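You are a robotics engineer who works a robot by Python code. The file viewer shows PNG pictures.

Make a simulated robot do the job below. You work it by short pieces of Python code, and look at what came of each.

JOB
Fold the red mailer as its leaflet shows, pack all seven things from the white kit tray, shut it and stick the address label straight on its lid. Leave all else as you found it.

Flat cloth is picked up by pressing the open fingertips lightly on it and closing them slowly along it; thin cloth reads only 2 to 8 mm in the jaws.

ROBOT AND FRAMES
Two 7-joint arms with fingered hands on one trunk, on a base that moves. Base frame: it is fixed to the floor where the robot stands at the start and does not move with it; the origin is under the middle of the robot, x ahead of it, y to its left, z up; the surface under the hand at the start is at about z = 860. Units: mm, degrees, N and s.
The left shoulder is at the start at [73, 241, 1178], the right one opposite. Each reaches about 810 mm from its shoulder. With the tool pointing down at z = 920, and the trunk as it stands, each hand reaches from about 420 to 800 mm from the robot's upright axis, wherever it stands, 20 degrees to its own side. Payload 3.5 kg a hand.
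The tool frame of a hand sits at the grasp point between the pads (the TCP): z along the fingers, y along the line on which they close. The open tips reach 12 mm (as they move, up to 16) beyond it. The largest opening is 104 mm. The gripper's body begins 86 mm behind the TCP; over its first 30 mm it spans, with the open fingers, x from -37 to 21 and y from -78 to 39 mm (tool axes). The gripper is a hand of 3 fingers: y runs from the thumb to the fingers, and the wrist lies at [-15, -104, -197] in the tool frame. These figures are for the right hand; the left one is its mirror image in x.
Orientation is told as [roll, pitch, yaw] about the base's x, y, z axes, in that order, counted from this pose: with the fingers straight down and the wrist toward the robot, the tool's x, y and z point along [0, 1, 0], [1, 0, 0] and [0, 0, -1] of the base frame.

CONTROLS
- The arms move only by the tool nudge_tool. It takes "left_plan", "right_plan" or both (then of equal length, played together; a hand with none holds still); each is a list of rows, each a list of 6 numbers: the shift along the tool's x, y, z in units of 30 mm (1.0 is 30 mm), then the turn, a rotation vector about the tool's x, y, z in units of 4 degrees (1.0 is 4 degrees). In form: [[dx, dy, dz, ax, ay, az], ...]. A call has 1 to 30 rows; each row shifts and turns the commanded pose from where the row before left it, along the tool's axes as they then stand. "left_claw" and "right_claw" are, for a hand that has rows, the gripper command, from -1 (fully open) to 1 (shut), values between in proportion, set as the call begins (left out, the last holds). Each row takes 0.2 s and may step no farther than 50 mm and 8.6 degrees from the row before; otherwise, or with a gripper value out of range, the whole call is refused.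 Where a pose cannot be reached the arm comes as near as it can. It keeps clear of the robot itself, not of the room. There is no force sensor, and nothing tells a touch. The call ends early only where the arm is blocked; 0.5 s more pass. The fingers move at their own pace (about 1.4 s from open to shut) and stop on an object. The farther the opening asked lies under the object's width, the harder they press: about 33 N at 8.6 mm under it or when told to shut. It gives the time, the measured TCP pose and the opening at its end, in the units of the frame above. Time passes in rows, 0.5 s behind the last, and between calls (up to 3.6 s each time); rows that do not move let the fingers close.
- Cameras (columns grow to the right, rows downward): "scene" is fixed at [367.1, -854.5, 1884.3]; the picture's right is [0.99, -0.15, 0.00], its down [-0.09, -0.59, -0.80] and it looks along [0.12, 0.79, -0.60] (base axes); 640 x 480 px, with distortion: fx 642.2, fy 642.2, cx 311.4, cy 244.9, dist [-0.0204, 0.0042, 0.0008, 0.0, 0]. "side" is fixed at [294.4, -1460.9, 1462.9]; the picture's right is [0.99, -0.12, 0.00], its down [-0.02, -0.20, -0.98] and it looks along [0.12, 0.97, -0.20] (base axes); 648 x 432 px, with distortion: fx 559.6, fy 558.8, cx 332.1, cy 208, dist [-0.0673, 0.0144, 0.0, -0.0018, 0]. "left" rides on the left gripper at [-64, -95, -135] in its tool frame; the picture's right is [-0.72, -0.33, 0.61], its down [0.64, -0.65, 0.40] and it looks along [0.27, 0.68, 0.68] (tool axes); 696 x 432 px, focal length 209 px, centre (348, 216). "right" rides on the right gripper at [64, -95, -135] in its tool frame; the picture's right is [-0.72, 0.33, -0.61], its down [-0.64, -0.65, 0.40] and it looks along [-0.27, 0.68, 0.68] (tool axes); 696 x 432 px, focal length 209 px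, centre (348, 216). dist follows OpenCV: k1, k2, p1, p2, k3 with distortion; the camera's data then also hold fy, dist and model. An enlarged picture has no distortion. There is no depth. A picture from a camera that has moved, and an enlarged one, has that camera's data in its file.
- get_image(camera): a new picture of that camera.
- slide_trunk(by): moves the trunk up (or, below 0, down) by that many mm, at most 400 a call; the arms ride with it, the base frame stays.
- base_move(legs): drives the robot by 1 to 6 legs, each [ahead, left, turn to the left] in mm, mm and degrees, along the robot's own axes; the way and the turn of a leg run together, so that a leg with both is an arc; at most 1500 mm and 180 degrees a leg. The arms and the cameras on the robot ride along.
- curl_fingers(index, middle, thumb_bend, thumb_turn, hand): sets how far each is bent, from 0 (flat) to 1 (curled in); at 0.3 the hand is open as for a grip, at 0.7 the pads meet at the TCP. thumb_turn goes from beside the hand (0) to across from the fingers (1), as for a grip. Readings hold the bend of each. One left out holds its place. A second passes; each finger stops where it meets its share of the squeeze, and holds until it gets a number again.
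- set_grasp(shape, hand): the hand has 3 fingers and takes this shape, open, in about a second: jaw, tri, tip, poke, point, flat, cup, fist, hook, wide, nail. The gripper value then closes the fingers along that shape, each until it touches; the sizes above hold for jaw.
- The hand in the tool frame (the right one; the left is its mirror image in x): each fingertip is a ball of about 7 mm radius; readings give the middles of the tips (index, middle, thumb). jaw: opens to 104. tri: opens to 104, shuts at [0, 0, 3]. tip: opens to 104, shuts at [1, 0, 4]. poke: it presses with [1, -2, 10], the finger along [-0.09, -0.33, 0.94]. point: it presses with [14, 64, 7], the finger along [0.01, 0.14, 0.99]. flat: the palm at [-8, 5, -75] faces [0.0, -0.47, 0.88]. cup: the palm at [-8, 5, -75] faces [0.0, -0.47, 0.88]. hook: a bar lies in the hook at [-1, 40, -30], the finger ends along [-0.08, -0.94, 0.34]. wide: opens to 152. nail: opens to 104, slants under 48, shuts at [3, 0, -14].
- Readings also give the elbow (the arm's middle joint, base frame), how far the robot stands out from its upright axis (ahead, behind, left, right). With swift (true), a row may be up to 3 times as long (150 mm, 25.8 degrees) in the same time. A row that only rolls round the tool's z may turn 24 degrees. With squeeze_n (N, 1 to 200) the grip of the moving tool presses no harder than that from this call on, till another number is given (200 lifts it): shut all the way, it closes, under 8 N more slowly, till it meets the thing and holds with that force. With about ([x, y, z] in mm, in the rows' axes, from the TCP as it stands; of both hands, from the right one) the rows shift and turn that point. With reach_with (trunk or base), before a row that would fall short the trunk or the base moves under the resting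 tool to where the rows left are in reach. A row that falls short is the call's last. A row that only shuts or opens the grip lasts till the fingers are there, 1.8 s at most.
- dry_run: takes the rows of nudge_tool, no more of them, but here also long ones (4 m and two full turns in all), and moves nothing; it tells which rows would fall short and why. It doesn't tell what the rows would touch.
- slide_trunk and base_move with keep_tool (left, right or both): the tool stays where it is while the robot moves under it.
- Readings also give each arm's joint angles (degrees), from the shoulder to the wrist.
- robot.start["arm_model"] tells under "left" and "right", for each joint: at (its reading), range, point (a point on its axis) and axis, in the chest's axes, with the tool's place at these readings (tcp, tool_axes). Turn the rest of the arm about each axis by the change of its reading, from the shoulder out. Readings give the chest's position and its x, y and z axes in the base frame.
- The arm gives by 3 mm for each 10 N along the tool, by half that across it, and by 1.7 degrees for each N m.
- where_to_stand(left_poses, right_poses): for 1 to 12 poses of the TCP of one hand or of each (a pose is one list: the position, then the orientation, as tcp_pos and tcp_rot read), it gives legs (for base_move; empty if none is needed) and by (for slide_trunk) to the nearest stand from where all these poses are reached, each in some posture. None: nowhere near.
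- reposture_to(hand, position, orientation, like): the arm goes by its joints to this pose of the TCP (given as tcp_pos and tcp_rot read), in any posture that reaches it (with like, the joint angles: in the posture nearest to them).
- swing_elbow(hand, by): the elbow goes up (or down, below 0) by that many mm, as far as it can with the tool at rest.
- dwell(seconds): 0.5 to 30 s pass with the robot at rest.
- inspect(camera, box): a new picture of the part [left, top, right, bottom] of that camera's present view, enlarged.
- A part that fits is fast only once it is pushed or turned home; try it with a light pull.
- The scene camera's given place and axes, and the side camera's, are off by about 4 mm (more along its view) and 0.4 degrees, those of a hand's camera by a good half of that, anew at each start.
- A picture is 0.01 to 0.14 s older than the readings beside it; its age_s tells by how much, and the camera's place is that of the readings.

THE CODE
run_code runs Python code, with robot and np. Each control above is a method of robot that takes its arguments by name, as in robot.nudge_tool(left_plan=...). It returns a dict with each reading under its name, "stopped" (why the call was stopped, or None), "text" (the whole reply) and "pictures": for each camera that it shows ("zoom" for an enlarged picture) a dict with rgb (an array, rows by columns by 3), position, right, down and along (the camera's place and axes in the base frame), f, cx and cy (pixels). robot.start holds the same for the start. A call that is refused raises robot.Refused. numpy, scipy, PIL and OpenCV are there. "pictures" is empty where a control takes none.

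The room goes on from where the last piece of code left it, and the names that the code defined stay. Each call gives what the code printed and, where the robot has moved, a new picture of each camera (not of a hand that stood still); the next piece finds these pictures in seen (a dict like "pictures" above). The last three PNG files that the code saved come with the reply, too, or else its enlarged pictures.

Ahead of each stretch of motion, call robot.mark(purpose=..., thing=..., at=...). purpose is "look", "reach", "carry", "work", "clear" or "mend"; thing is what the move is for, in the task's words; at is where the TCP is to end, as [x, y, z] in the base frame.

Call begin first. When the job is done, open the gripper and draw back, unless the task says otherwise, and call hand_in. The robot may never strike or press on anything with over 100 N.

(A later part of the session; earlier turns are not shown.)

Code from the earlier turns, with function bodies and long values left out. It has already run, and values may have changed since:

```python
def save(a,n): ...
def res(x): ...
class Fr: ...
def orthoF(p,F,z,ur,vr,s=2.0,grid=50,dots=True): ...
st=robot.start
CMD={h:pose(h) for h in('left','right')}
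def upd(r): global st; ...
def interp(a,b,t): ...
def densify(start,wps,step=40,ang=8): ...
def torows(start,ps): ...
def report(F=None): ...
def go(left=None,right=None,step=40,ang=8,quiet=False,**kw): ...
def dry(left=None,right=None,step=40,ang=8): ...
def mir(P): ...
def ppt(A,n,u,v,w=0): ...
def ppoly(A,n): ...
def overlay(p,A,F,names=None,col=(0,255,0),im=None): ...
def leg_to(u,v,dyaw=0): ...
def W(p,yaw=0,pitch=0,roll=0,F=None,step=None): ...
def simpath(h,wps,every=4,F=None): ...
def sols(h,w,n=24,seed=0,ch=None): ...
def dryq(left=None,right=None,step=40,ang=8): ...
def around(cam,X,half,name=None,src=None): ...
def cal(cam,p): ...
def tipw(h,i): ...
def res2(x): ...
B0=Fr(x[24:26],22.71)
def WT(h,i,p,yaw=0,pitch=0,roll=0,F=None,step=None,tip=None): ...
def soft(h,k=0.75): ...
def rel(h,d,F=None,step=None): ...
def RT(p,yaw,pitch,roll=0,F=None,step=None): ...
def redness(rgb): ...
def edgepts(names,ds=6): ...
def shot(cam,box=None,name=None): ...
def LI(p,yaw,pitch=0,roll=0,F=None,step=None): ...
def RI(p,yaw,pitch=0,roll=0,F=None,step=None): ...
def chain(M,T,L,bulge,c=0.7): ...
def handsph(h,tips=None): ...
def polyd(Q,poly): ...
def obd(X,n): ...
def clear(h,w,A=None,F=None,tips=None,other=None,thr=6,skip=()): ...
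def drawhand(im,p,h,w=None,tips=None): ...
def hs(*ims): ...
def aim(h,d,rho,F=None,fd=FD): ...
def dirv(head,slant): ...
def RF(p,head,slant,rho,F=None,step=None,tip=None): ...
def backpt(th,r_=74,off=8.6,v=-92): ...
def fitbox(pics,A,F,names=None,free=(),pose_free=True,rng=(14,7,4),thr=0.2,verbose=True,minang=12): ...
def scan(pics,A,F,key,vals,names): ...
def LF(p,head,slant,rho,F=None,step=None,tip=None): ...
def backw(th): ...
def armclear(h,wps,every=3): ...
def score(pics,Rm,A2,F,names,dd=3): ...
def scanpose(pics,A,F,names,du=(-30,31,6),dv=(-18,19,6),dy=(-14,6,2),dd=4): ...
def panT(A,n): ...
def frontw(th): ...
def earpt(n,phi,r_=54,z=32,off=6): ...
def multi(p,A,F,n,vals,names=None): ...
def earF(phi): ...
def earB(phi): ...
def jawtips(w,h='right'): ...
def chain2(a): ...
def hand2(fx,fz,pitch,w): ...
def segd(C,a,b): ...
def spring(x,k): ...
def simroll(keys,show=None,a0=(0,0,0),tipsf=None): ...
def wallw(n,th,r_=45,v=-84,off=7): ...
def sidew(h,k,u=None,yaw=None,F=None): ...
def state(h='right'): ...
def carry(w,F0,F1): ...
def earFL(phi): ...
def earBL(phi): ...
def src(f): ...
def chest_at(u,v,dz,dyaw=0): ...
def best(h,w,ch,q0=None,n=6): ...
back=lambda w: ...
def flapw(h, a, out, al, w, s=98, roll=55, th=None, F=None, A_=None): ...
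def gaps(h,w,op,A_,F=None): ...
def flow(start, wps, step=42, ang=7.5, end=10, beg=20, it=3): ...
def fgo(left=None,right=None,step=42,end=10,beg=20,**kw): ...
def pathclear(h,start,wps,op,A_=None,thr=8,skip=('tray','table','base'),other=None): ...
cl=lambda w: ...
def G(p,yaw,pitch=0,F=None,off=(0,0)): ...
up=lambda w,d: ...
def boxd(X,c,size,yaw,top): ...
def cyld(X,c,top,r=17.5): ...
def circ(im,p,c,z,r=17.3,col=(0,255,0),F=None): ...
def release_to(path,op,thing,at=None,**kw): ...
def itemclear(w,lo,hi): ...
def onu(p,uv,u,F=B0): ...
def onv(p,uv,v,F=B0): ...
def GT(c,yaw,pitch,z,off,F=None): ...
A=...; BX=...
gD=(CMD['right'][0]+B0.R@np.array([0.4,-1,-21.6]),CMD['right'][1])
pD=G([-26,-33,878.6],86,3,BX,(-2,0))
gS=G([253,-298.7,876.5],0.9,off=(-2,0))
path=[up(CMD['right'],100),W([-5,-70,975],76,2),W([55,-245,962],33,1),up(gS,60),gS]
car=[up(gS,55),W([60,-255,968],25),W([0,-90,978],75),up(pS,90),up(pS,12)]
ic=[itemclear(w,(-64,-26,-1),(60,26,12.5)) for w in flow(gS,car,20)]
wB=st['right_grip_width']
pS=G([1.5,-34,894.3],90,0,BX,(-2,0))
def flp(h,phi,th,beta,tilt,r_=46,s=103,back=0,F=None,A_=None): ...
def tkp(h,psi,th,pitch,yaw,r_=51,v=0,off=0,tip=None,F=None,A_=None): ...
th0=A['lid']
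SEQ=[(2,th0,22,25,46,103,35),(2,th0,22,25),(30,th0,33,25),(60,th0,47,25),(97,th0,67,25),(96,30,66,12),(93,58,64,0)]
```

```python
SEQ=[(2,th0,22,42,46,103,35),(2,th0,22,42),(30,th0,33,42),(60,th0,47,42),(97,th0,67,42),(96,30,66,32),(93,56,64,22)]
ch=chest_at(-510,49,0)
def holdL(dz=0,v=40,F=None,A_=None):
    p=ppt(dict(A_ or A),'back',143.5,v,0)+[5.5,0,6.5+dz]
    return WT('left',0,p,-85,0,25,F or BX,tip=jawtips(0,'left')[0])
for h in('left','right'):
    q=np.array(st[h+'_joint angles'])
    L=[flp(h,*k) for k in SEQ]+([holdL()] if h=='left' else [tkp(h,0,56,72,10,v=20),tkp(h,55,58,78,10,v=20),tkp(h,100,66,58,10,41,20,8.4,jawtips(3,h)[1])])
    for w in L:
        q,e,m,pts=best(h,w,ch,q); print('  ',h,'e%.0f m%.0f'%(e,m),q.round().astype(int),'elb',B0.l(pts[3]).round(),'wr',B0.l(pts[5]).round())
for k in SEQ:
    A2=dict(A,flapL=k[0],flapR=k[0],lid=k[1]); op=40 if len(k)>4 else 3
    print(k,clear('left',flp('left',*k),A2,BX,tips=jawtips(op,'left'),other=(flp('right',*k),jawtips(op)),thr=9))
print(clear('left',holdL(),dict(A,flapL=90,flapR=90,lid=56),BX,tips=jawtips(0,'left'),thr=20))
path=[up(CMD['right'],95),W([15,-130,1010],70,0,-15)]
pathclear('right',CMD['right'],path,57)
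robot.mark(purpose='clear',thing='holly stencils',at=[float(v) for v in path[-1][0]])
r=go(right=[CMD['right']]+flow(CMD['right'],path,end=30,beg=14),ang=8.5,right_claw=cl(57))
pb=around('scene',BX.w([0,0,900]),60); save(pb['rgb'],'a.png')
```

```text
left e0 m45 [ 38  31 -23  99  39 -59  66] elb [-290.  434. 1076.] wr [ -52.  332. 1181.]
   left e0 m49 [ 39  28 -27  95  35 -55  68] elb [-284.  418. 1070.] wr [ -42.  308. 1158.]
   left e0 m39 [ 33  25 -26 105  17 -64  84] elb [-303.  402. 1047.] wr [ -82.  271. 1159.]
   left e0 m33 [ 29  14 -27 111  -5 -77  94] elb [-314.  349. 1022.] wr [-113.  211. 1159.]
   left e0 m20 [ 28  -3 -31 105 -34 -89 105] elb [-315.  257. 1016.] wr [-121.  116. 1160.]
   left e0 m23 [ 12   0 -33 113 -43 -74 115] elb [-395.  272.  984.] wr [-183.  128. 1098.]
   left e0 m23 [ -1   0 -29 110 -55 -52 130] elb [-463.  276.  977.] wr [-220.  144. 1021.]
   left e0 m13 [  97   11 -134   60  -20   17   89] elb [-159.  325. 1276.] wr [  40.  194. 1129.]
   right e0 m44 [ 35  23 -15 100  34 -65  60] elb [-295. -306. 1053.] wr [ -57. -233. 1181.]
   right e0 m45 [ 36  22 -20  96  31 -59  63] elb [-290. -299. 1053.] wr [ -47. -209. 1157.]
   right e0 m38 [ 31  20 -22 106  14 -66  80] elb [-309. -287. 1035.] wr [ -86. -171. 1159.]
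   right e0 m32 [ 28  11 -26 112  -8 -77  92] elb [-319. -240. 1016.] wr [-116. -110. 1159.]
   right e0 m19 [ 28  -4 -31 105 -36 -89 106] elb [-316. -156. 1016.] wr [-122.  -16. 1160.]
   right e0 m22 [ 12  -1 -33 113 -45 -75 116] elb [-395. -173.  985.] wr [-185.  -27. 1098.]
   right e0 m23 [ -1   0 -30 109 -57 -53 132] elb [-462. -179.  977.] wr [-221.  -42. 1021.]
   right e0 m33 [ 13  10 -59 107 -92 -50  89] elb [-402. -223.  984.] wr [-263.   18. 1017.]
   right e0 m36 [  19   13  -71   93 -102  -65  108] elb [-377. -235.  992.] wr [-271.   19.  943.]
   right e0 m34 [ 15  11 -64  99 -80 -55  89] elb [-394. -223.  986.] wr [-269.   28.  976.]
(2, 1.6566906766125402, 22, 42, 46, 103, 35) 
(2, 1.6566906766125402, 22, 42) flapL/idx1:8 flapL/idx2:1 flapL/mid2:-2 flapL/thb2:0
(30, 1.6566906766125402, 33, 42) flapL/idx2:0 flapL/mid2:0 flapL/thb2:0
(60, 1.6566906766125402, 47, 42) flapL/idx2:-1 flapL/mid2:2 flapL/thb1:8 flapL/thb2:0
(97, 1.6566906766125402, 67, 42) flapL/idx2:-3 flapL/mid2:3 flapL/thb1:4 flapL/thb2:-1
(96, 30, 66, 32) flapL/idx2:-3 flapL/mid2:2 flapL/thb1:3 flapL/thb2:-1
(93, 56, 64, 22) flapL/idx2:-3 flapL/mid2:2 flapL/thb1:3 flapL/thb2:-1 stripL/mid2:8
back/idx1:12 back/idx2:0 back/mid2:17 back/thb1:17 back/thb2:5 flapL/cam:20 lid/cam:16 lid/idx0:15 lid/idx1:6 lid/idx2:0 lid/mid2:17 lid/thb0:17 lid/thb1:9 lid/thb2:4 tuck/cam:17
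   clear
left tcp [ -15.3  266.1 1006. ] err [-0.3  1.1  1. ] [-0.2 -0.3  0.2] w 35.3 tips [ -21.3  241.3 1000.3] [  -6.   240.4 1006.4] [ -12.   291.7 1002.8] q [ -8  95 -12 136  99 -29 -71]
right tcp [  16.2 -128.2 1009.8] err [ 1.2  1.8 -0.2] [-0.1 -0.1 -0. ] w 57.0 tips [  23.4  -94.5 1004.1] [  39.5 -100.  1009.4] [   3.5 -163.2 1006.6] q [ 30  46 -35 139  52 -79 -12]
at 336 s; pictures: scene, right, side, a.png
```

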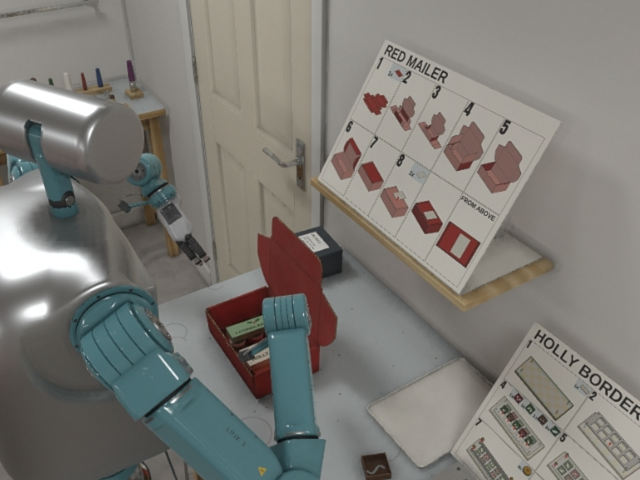

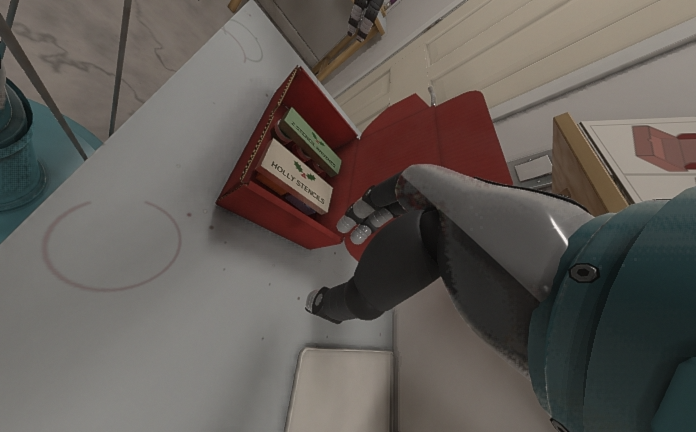

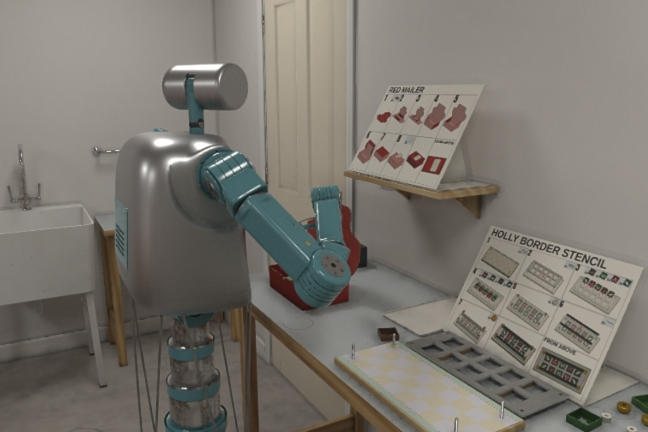

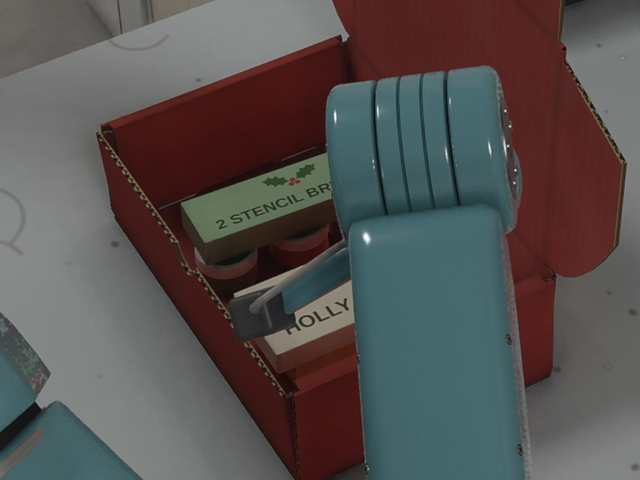

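```python
wl,wr=flp('left',*SEQ[0]),flp('right',*SEQ[0])
robot.mark(purpose='reach',thing='side flaps of the lid',at=[float(v) for v in wr[0]])
r=upd(robot.base_move(legs=[leg_to(-510,49)],keep_tool='both')); print(r['stopped'])
x,y,hd=st['robot x, y, heading']; print(B0.l([x,y,0]),hd-B0.yaw); report()
pb=around('scene',BX.w([0,0,980]),100); pr=shot('right',[200,30,530,270]); pl=shot('left',[230,110,460,330])
A,BX=fitbox([pb,pr,pl],A,BX,names=['front','back','outL','outR','lid','flapL','flapR','tuck'],free=['back','front','lid','flapL','flapR','tuck'],rng=(8,4,3)); save(overlay(pb,A,BX,names=['base','front','back','lid','flapL','flapR','tuck']),'b.png')
save(overlay(pr,A,BX,names=['base','front','back','lid','flapL','flapR','tuck']),'a.png')
```

```text
None
[-505.2   45.2    0. ] 0.28999999999999915
left tcp [ -13.1  267.  1005.7] err [1.9 2.  0.7] [-0.1 -0.1  0.3] w 35.3 tips [-19.1 242.2 999.9] [  -3.7  241.2 1006. ] [  -9.9  292.6 1002.5] q [ 39  47 -31 104  82 -71 -71]
right tcp [  20.1 -128.2 1011.5] err [5.1 1.8 1.5] [-0.2  0.2  0.3] w 57.0 tips [  27.   -94.5 1005.7] [  43.2  -99.8 1010.9] [   7.6 -163.2 1008.4] q [ 47  36 -35 100  63 -76 -36]
n [176, 178, 61] med 0.35 centre [27.2 50. ] dyaw -0.75 {'back': 87.9, 'front': 85.5, 'lid': -2.1, 'flapL': 1.0, 'flapR': 0.8, 'tuck': 3.3}
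at 340 s; pictures: scene, side, b.png, a.png
```

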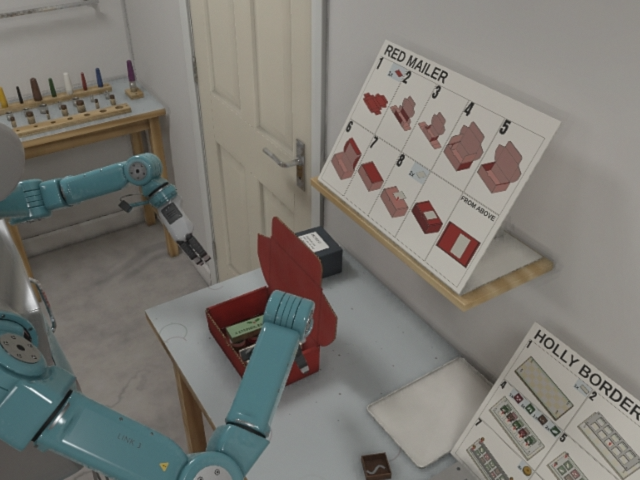

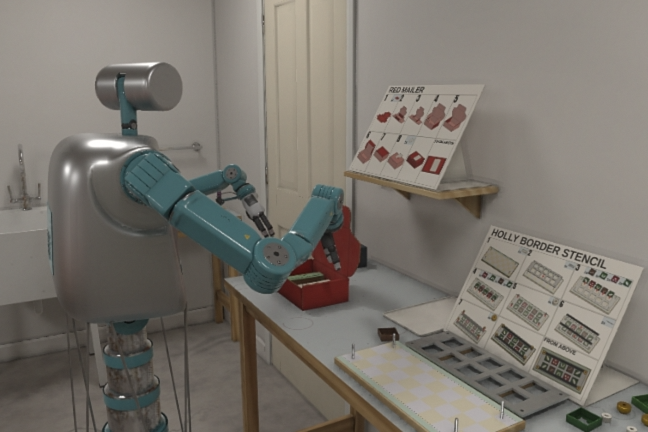

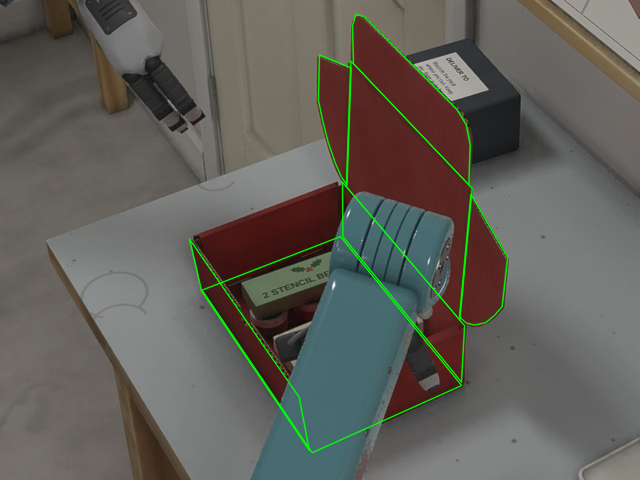

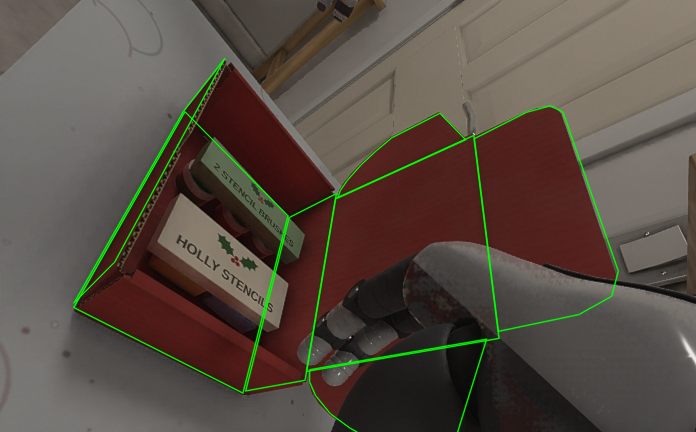

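```python
A.update(back=86.3,lid=0)
A,BX=fitbox([pb,pr,pl],A,BX,names=['front','back','outL','outR','lid','flapL','flapR','tuck'],free=['lid','flapL','flapR','tuck'],rng=(4,3))
soft('left',0.7); soft('right',0.8)
th0=A['lid']
SEQ=[(1,th0,22,42,46,103,50),(1,th0,22,42,46,103,0),(30,th0,33,42),(60,th0,47,42),(97,th0,67,42),(96,30,66,32),(93,56,64,22)]
Lp=[flp('left',1,th0,10,48,46,103,75),flp('left',*SEQ[1])]
Rp=[flp('right',1,th0,10,48,46,103,75),flp('right',*SEQ[1])]
pathclear('left',CMD['left'],Lp,40); pathclear('right',CMD['right'],Rp,40)
fl_,fr_=flow(CMD['left'],Lp,end=9),flow(CMD['right'],Rp,end=9); print(len(fl_),len(fr_))
print(dryq(left=fl_+[flp('left',*k) for k in SEQ[2:]],right=fr_+[flp('right',*k) for k in SEQ[2:]],ang=8.5))
print(simpath('left',fl_+[flp('left',*k) for k in SEQ[2:]],5))
```

```text
n [176, 175, 62] med 0.46 centre [27. 50.] dyaw -0.67 {'lid': 0.1, 'flapL': 1.7, 'flapR': 1.7, 'tuck': 2.9}
   clear
   clear
20 17
every row is in reach
True
  0 e 0 m 43 [ 40  47 -30 101  83 -70 -65] elb [-312.  497. 1119.] wr [ -68.  381. 1192.]
  5 e 0 m 50 [ 44  44 -29  94  82 -64 -34] elb [-296.  487. 1121.] wr [ -44.  395. 1200.]
  10 e 0 m 52 [ 46  41 -28  92  74 -59   4] elb [-285.  477. 1121.] wr [ -33.  393. 1207.]
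  15 e 0 m 52 [ 46  36 -28  92  55 -59  48] elb [-273.  455. 1110.] wr [ -28.  362. 1206.]
  20 e 0 m 44 [ 37  28 -28 100  26 -58  77] elb [-293.  417. 1063.] wr [ -61.  291. 1158.]
  25 e 0 m 28 [ 30   6 -33 109 -22 -87 105] elb [-306.  304. 1020.] wr [-120.  149. 1160.]
  30 e 0 m 30 [  3   7 -35 110 -53 -58 136] elb [-444.  310.  978.] wr [-221.  146. 1019.]
(np.float64(4.695572746317573e-13), np.float64(23.56416209071105))
at 340 s; pictures: scene, side
```

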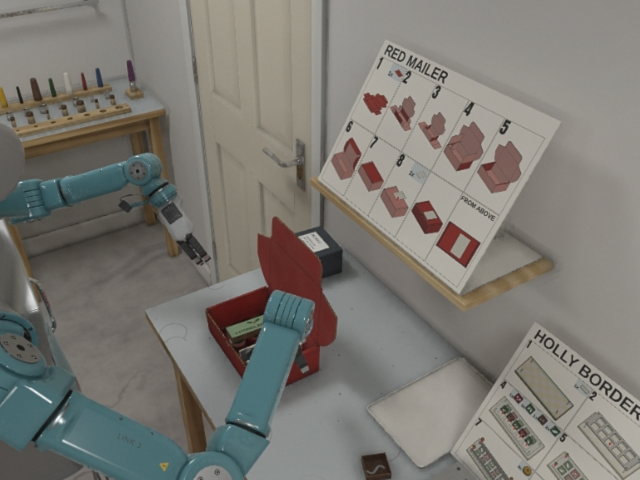

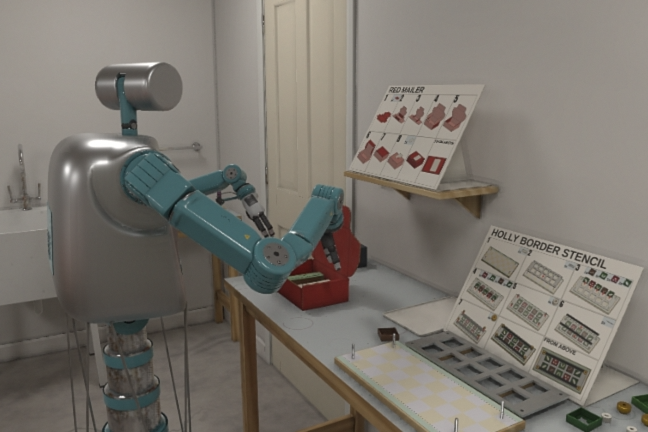

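```python
RR=43; SS=103
Lp=[flp('left',1.5,th0,10,48,RR,SS,75),flp('left',1.5,th0,22,42,RR,SS)]
Rp=[flp('right',1.5,th0,10,48,RR,SS,75),flp('right',1.5,th0,22,42,RR,SS)]
robot.mark(purpose='reach',thing='side flaps of the lid',at=[float(v) for v in Rp[-1][0]])
r=fgo(left=Lp,right=Rp,end=9,left_claw=cl(32),right_claw=cl(32))
pb=around('scene',BX.w([40,0,1000]),100); pr=shot('right',[200,100,480,380]); pl=shot('left',[216,100,496,380])
A2,F2=fitbox([pb,pr,pl],A,BX,names=['front','back','outL','outR','lid','flapL','flapR','tuck'],free=['lid','flapL','flapR','tuck'],rng=(6,3))
save(overlay(pb,A2,F2,names=['base','lid','flapL','flapR','tuck']),'b.png')
save(hs(overlay(pl,A2,F2,names=['lid','flapL']),overlay(pr,A2,F2,names=['lid','flapR'])),'a.png')
def tipsin(h,n,A_,F):
    R,t=panT(A_,n); return [((F.l(tipw(h,i))-t)@R-[143.5 if n!='tuck' else 288.5,0,0]).round(1) for i in range(3)]
print(tipsin('left','flapL',A2,F2)); print(tipsin('right','flapR',A2,F2))
```

```text
left tcp [ 113.6  200.4 1037. ] err [0.1 2.  0.3] [ 0.  -0.1  0.3] w 34.0 tips [ 137.4  202.1 1039. ] [ 133.8  213.3 1025.8] [  91.2  189.8 1036.3] q [ 37  23 -21  95  34 -58  62]
right tcp [ 109.8  -99.8 1036.3] err [-0.2  0.6 -0.4] [ 0.1  0.2 -0.1] w 31.2 tips [ 133.8 -102.8 1037.6] [ 129.9 -112.6 1025.7] [  88.7  -88.1 1033.9] q [ 34  17 -15  97  28 -62  59]
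n [178, 46, 42] med 0.54 centre [26.6 49.1] dyaw -0.37 {'lid': 0.2, 'flapL': 0.8, 'flapR': 2.6, 'tuck': 2.3}
[array([109.1, 153.4, -23.5]), array([ 95.8, 164.6, -20.8]), array([103.6, 141.4,  22.5])]
[array([ 107.6, -150.1,  -23.4]), array([  95.5, -160.1,  -20.7]), array([ 101.2, -137.8,   22.1])]
at 345 s; pictures: scene, right, left, side, b.png, a.png
```

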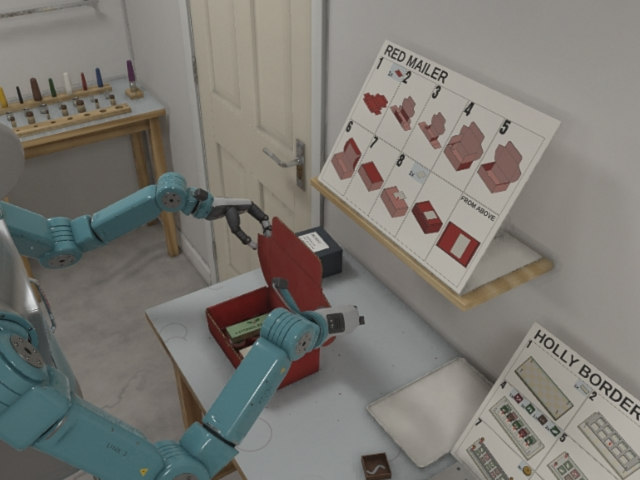

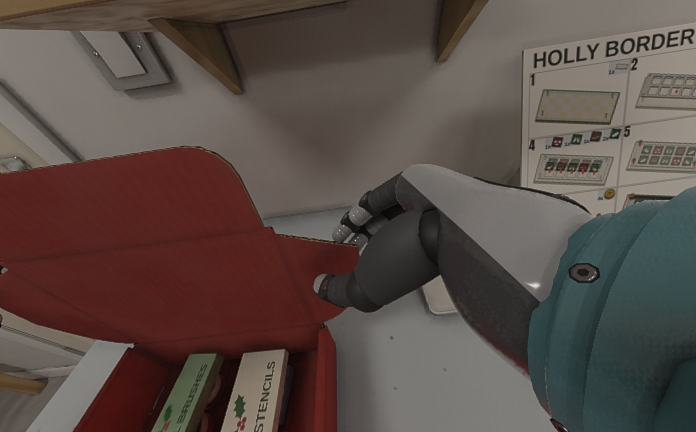

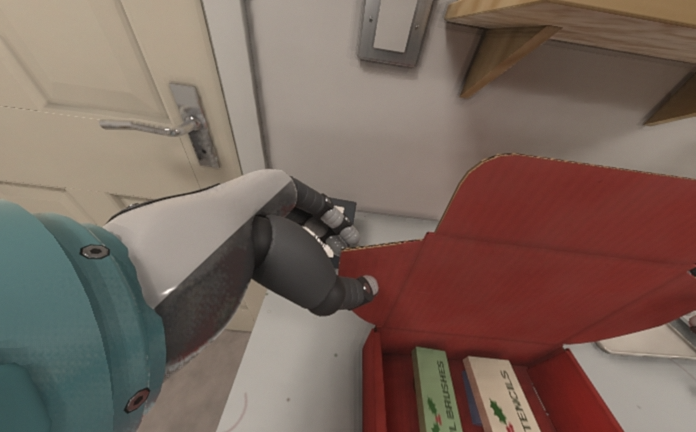

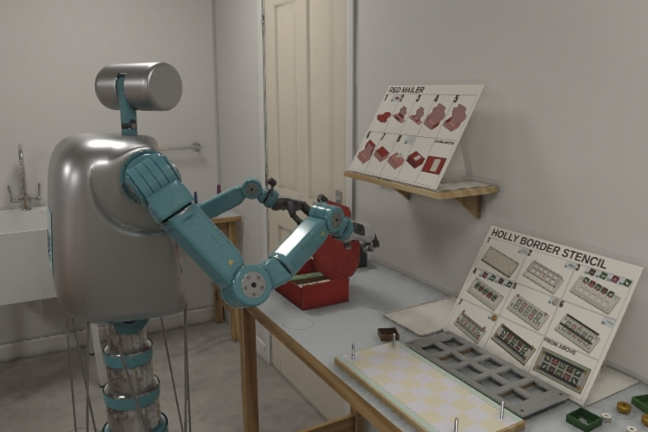

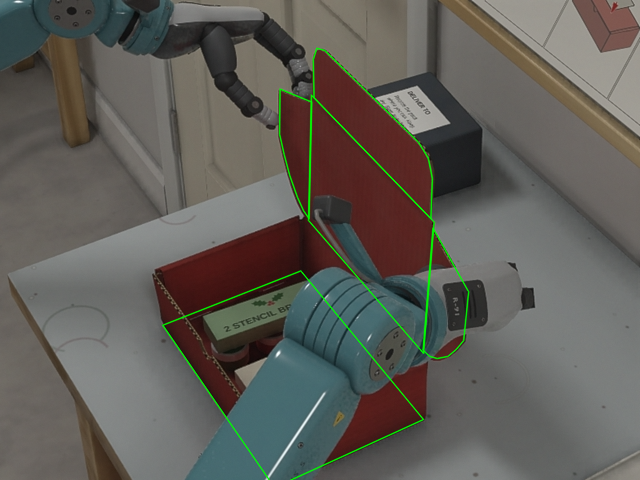

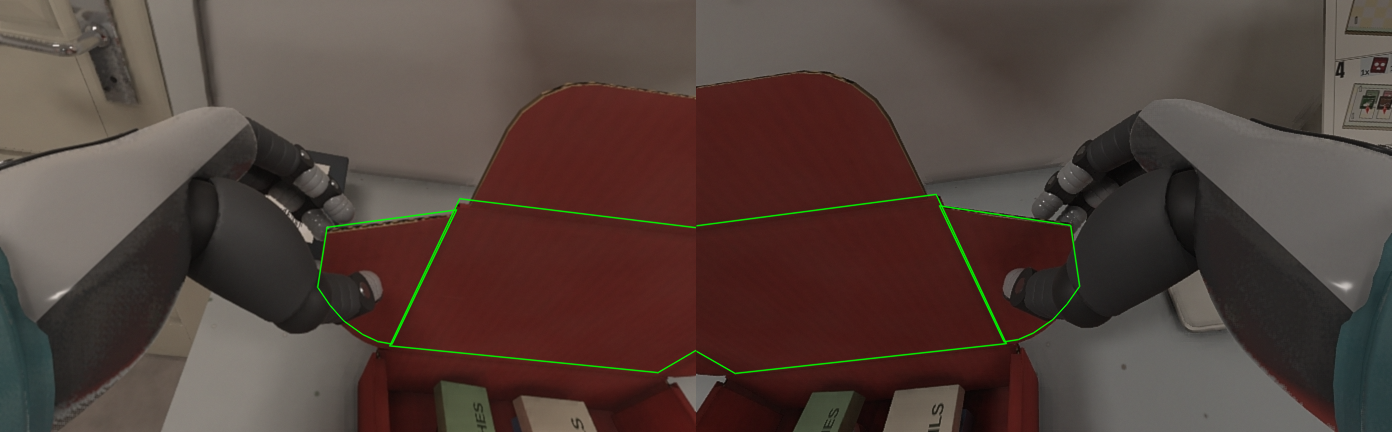

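```python
BX=Fr((BX.c+F2.c)/2,(BX.yaw+F2.yaw)/2)
CMD['left']=(CMD['left'][0]+B0.R@np.array([0,1.7,0]),CMD['left'][1])
bet=lambda ph:np.interp(ph,[0,30,60,97],[22,33,47,67])
robot.mark(purpose='work',thing='side flaps of the lid',at=[float(v) for v in flp('right',97,th0,67,42,RR,SS)[0]])
r=go(left=[flp('left',2,th0,22,42,RR,SS)],right=[flp('right',2,th0,22,42,RR,SS)],left_claw=1.0,right_claw=1.0,squeeze_n=20)
if max(st['left_grip_width'],st['right_grip_width'])<8:
    phs=(10,19,28,37,46,55)
    r=go(left=[flp('left',p,th0,bet(p),42,RR,SS) for p in phs],right=[flp('right',p,th0,bet(p),42,RR,SS) for p in phs],step=9)
pb=around('scene',BX.w([40,0,1000]),100); pr=shot('right',[100,100,480,420]); pl=shot('left',[216,100,596,420])
A2,F2=fitbox([pb,pr,pl],dict(A,flapL=55,flapR=55),BX,names=['front','back','outL','outR','lid','flapL','flapR','tuck'],free=['lid','flapL','flapR','tuck'],rng=(12,6,3))
save(overlay(pb,A2,F2,names=['base','lid','flapL','flapR','tuck']),'b.png')
save(hs(overlay(pl,A2,F2,names=['lid','flapL']),overlay(pr,A2,F2,names=['lid','flapR'])),'a.png')
print(tipsin('left','flapL',A2,F2)); print(tipsin('right','flapR',A2,F2))
```

```text
left tcp [ 113.8  198.1 1037.1] err [ 1.3 -0.1  0.4] [ 0.1 -0.2  0.1] w 24.0 tips [ 133.2  198.  1039. ] [ 127.3  207.6 1026.3] [  96.5  189.3 1035.7] q [ 37  23 -22  95  33 -58  63]
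right tcp [ 109.7  -99.8 1036.4] err [-0.1  0.9 -0.3] [0.  0.1 0.3] w 15.4 tips [ 124.7  -99.1 1037.4] [ 123.3 -109.7 1024.8] [  96.1  -92.2 1033.8] q [ 34  17 -15  96  29 -62  58]
n [165, 51, 43] med 0.55 centre [29.4 49.2] dyaw -0.38 {'lid': 1.0, 'flapL': -717.2, 'flapR': 42.2, 'tuck': 2.3}
[array([108.4, 148.5, -19.7]), array([ 95.5, 158.3, -14.8]), array([103.4, 141.4,  17.2])]
[array([ 106.6, -128.1,  -37.1]), array([  93.9, -136.4,  -43.7]), array([ 101.6, -142.2,  -11.4])]
at 346 s; pictures: scene, right, left, side, b.png, a.png
```

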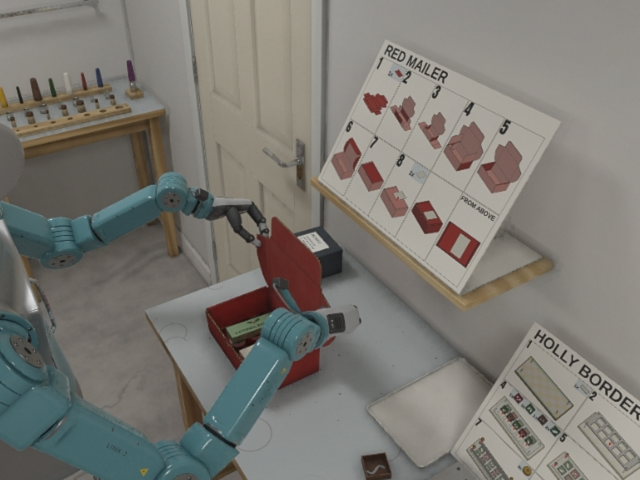

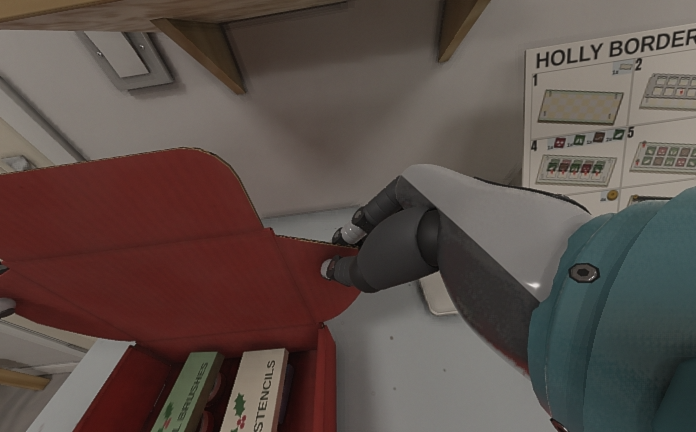

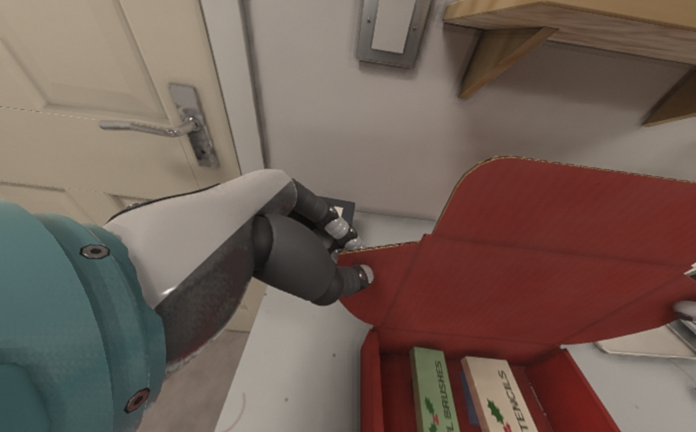

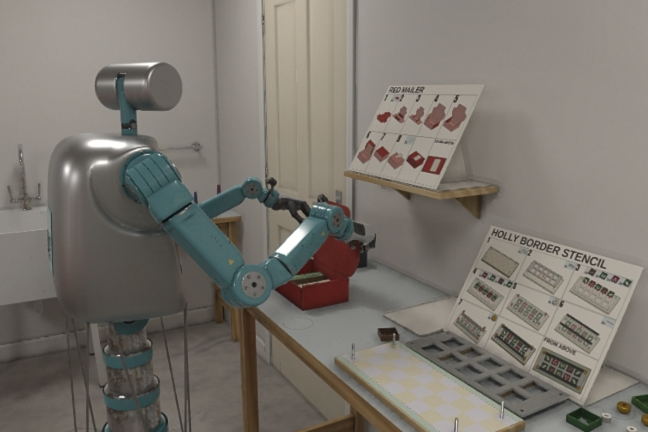

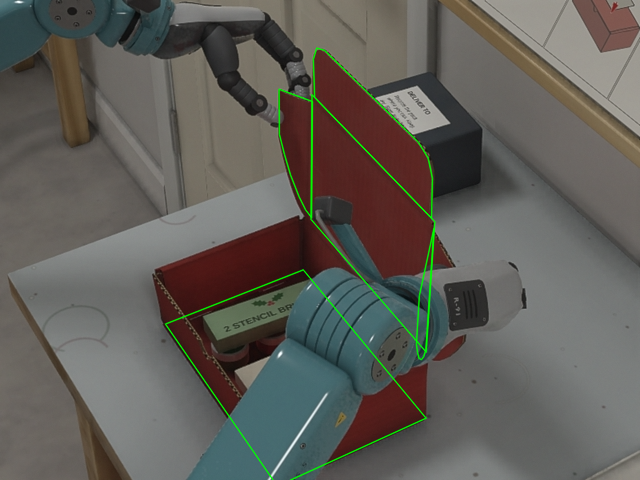

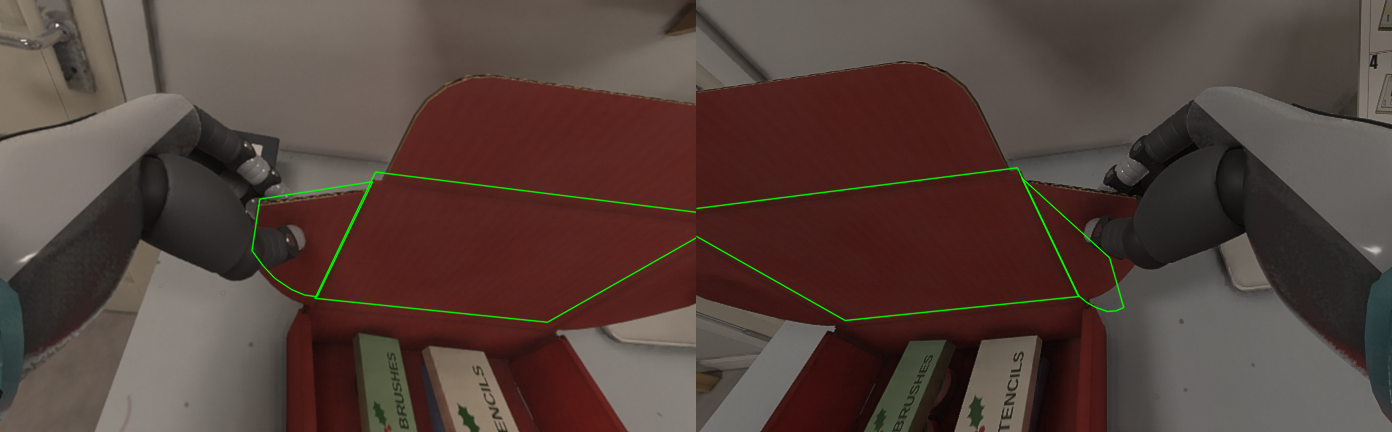

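```python
r=go(left=[CMD['left']],right=[CMD['right']])
if max(st['left_grip_width'],st['right_grip_width'])<8:
    phs=(10,19,28,37,46,55)
    r=go(left=[flp('left',p,th0,bet(p),42,RR,SS) for p in phs],right=[flp('right',p,th0,bet(p),42,RR,SS) for p in phs],step=9)
    pb=around('scene',BX.w([40,0,1000]),100); pr=shot('right',[100,100,480,420]); pl=shot('left',[216,100,596,420])
    A2,F2=fitbox([pb,pr,pl],dict(A,flapL=55,flapR=55),BX,names=['front','back','outL','outR','lid','tuck'],free=['lid','tuck'],rng=(12,6,3))
    save(overlay(pb,A2,F2,names=['base','lid','flapL','flapR','tuck']),'b.png')
    save(hs(overlay(pl,A2,F2,names=['lid','flapL','flapR']),overlay(pr,A2,F2,names=['lid','flapR','flapL'])),'a.png')
    print(tipsin('left','flapL',A2,F2)); print(tipsin('right','flapR',A2,F2))
```

```text
left tcp [ 112.7  197.  1037.6] err [ 0.2 -1.2  0.9] [-0.1 -0.  -0.1] w 1.0 tips [ 117.9  188.7 1043.2] [ 116.   202.7 1027.2] [ 104.7  191.2 1037.4] q [ 37  23 -22  95  33 -58  62]
right tcp [ 109.7 -100.1 1036.6] err [-0.1  0.6 -0.1] [0.  0.1 0.3] w 0.6 tips [ 115.5  -97.2 1036.9] [ 114.  -107.6 1027. ] [ 102.2  -96.5 1034.4] q [ 34  17 -15  96  29 -62  58]
left tcp [  78.1  185.7 1039.9] err [0.8 4.9 1. ] [ 0.2 -0.1  0.6] w 1.4 tips [  86.2  183.7 1042.8] [  77.3  190.5 1030.7] [  72.8  178.4 1037.7] q [ 28  12 -23 110  -4 -75  88]
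right tcp [  74.2  -86.1 1037.9] err [-0.6 -3.6 -1. ] [-0.1  0.2 -0.4] w 0.7 tips [  81.   -84.  1039.8] [  75.2  -95.1 1027.8] [  70.8  -79.5 1036. ] q [ 28  13 -25 111  -5 -76  91]
n [94, 35, 17] med 0.32 centre [28.4 59.8] dyaw -4.09 {'lid': 3.9, 'tuck': -1.8}
[array([111.4, 142. ,  -1. ]), array([ 99.3, 153.2,  -0.6]), array([106.4, 149. ,  11.6])]
[array([ 108.3, -137.4,  -18.8]), array([  96.3, -148. ,  -25.3]), array([ 104.6, -143.8,   -9.7])]
at 349 s; pictures: scene, right, left, side, b.png, a.png
```

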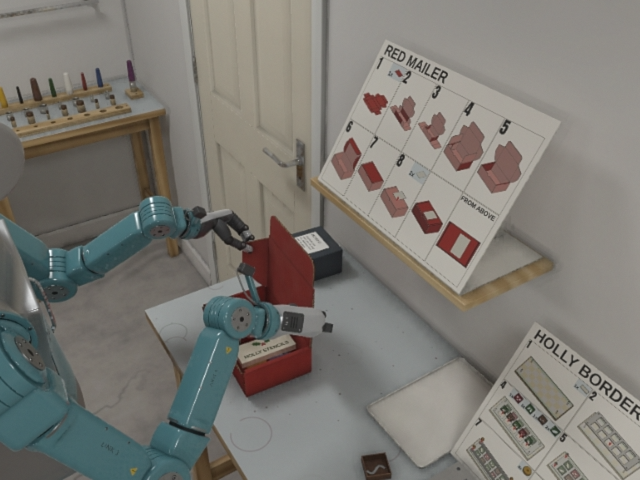

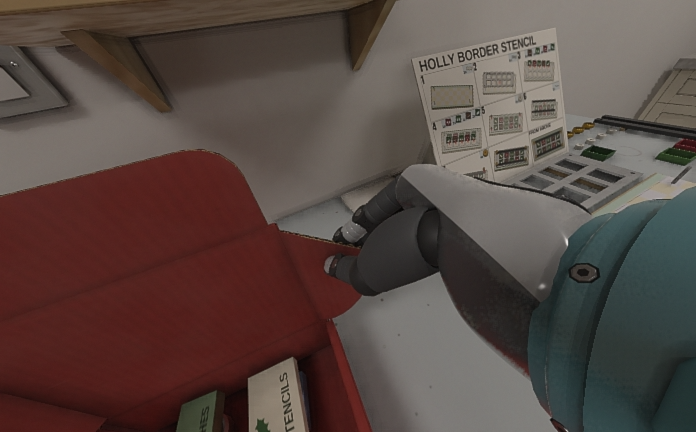

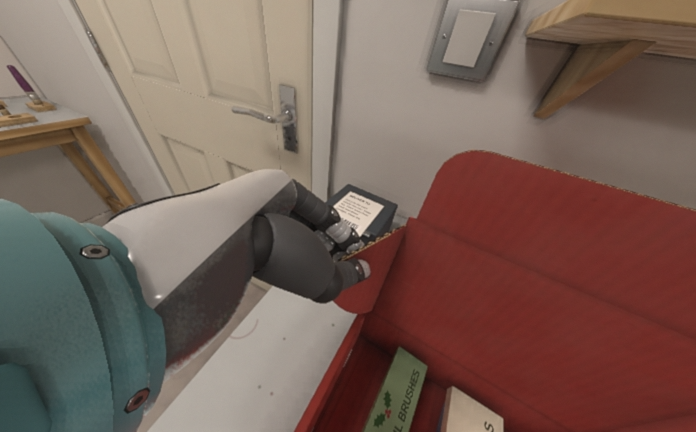

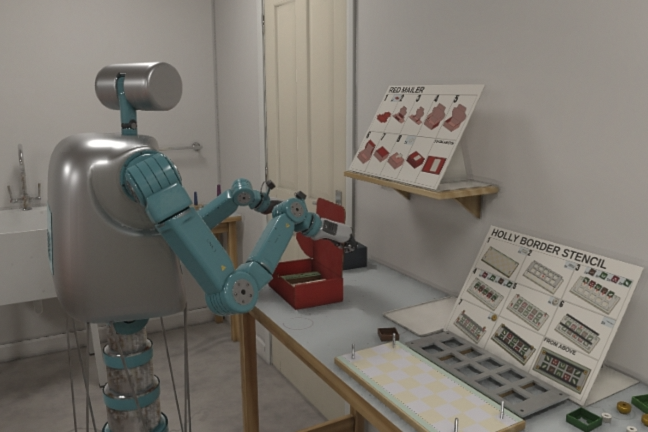

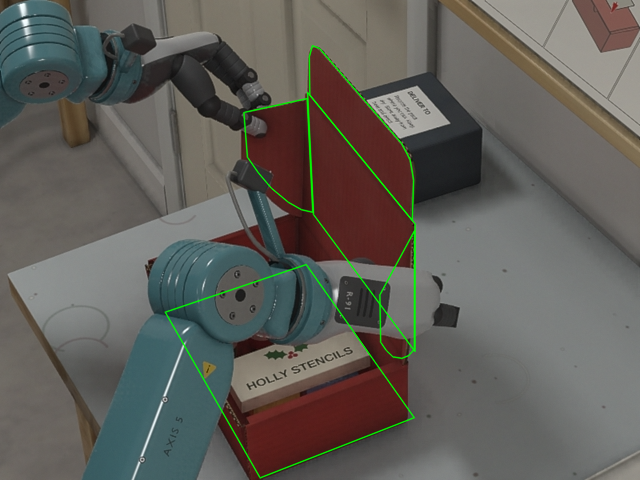

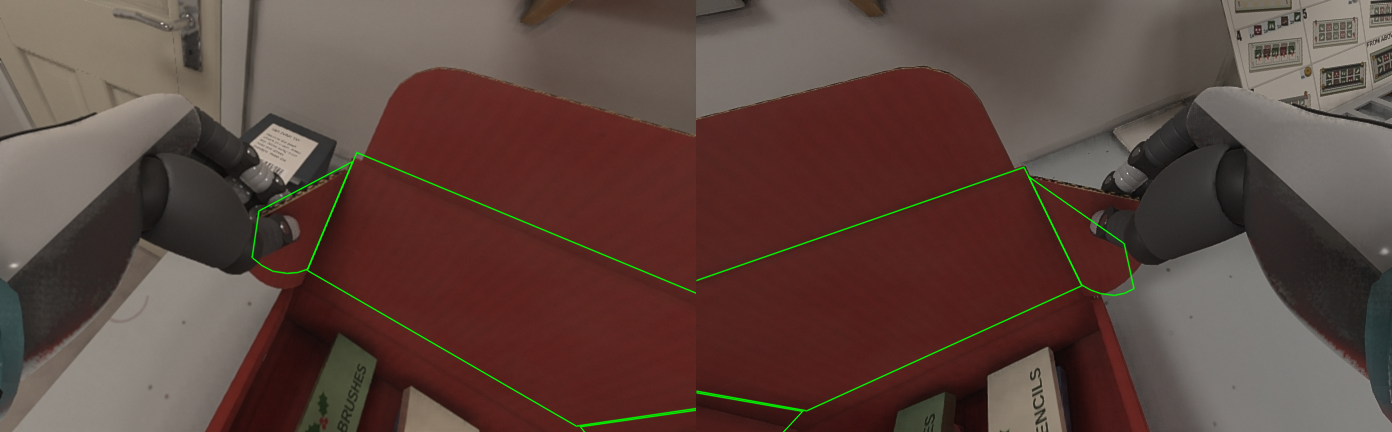

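```python
NM=['front','back','outL','outR','lid','flapL','flapR','tuck']
A2,F2=fitbox([pb,pr,pl],dict(A2,flapL=60,flapR=35),F2,names=NM,free=['lid','tuck','flapL','flapR','back'],rng=(10,6,3))
print(tipsin('left','flapL',A2,F2)); print(tipsin('right','flapR',A2,F2))
save(hs(overlay(pl,A2,F2,names=['lid','flapL','flapR','stripL','back']),overlay(pr,A2,F2,names=['lid','flapR','flapL','stripR','back'])),'a.png')
z1=shot('left',[325,275,415,345]); z2=shot('right',[290,285,380,355]); save(hs((z1['rgb']*1.6).clip(0,255),(z2['rgb']*1.6).clip(0,255)),'b.png')
```

```text
n [123, 53, 47] med 0.28 centre [28.4 59.9] dyaw -3.98 {'lid': -9.9, 'tuck': 2.5, 'flapL': 61.2, 'flapR': 26.1, 'back': 95.6}
[array([109.8, 139. ,  -6.3]), array([ 97. , 149.3,  -7.6]), array([103.7, 146.9,   5.3])]
[array([ 107.7, -142.1,   -2.4]), array([  95.4, -154.1,   -3.8]), array([ 103.2, -143.1,    8.3])]
at 349 s; pictures: a.png, b.png
```

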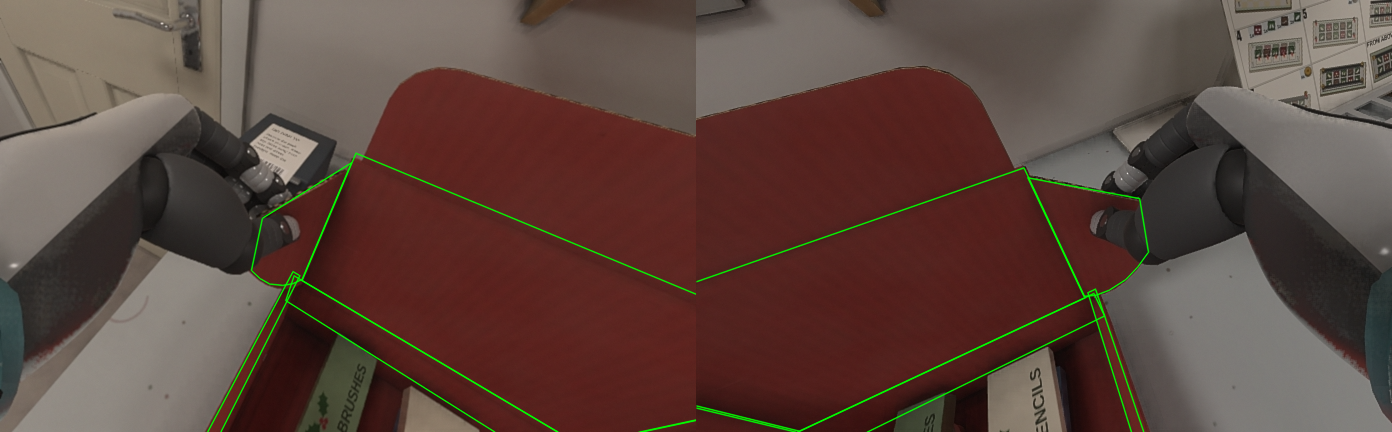

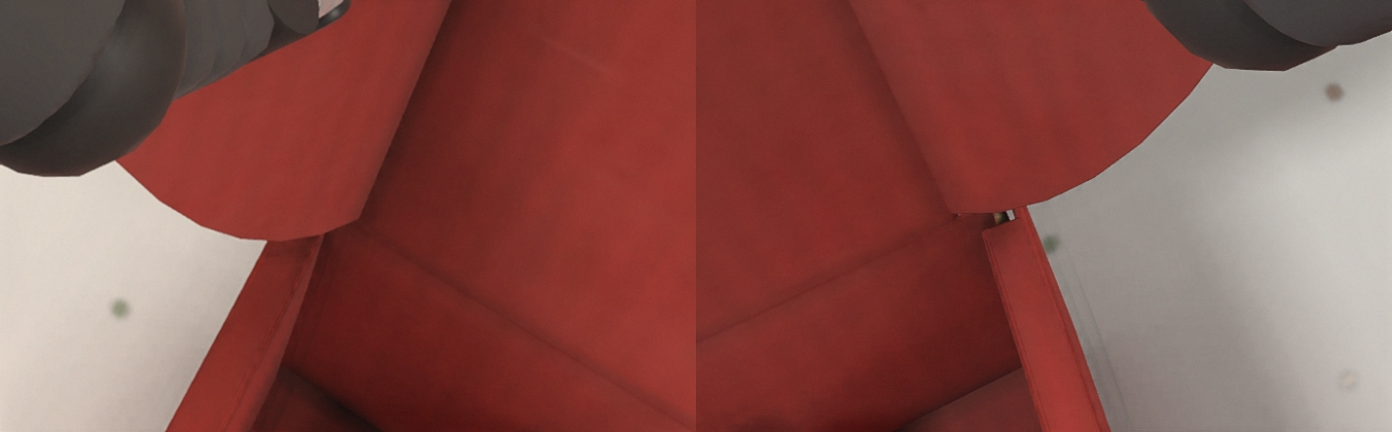

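```python
phs=(63,71,79,87,94,100)
r=go(left=[flp('left',p,th0,bet(p),42,RR,SS) for p in phs],right=[flp('right',p,th0,bet(p),42,RR,SS) for p in phs],step=9)
pb=around('scene',BX.w([20,0,980]),100); pd=around('side',BX.w([20,0,980]),70); pr=shot('right',[100,100,480,432]); pl=shot('left',[216,100,596,432])
A2=dict(A,flapL=95,flapR=90); F2=scanpose([pb,pd],A2,BX,['front','back','outL','outR','lid','tuck'],du=(-16,9,4),dv=(-8,21,4),dy=(-6,4,2))
A2,F2=fitbox([pb,pd,pr,pl],A2,F2,names=['front','back','outL','outR','lid','tuck'],free=['lid','tuck'],rng=(10,6,3))
save(overlay(pb,A2,F2,names=['base','lid','flapL','flapR','tuck','outR']),'b.png')
save(hs(overlay(pl,A2,F2,names=['lid','flapL','stripL']),overlay(pr,A2,F2,names=['lid','flapR','stripR'])),'a.png')
print(tipsin('left','flapL',A2,F2)); print(tipsin('right','flapR',A2,F2))
```

```text
left tcp [  69.5  153.  1041.6] err [1.3 5.  2.2] [ 0.3 -0.5  1.4] w 1.2 tips [  74.8  156.6 1041.7] [  66.2  157.1 1031.4] [  68.6  143.4 1040.8] q [ 36   6 -42 104 -26 -95 117]
right tcp [  68.1  -54.1 1039.3] err [ 1.7 -4.3 -0.1] [-0.3  0.1 -1. ] w 0.0 tips [  77.4  -58.  1039.1] [  64.5  -59.  1029.6] [  68.1  -45.9 1040.2] q [ 37   7 -44 104 -25 -97 119]
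n [125, 224, 31, 43] med 0.52 centre [26.6 55.1] dyaw -0.99 {'lid': 0.4, 'tuck': 1.9}
[array([108.1, 142.9,  -0.3]), array([ 97.3, 150.8,  -1.3]), array([106.8, 149.9,  12.4])]
[array([ 105.9, -136.4,   -6.8]), array([  95.6, -148.8,   -8. ]), array([ 106.4, -146. ,    5.1])]
at 351 s; pictures: scene, right, left, side, b.png, a.png
```

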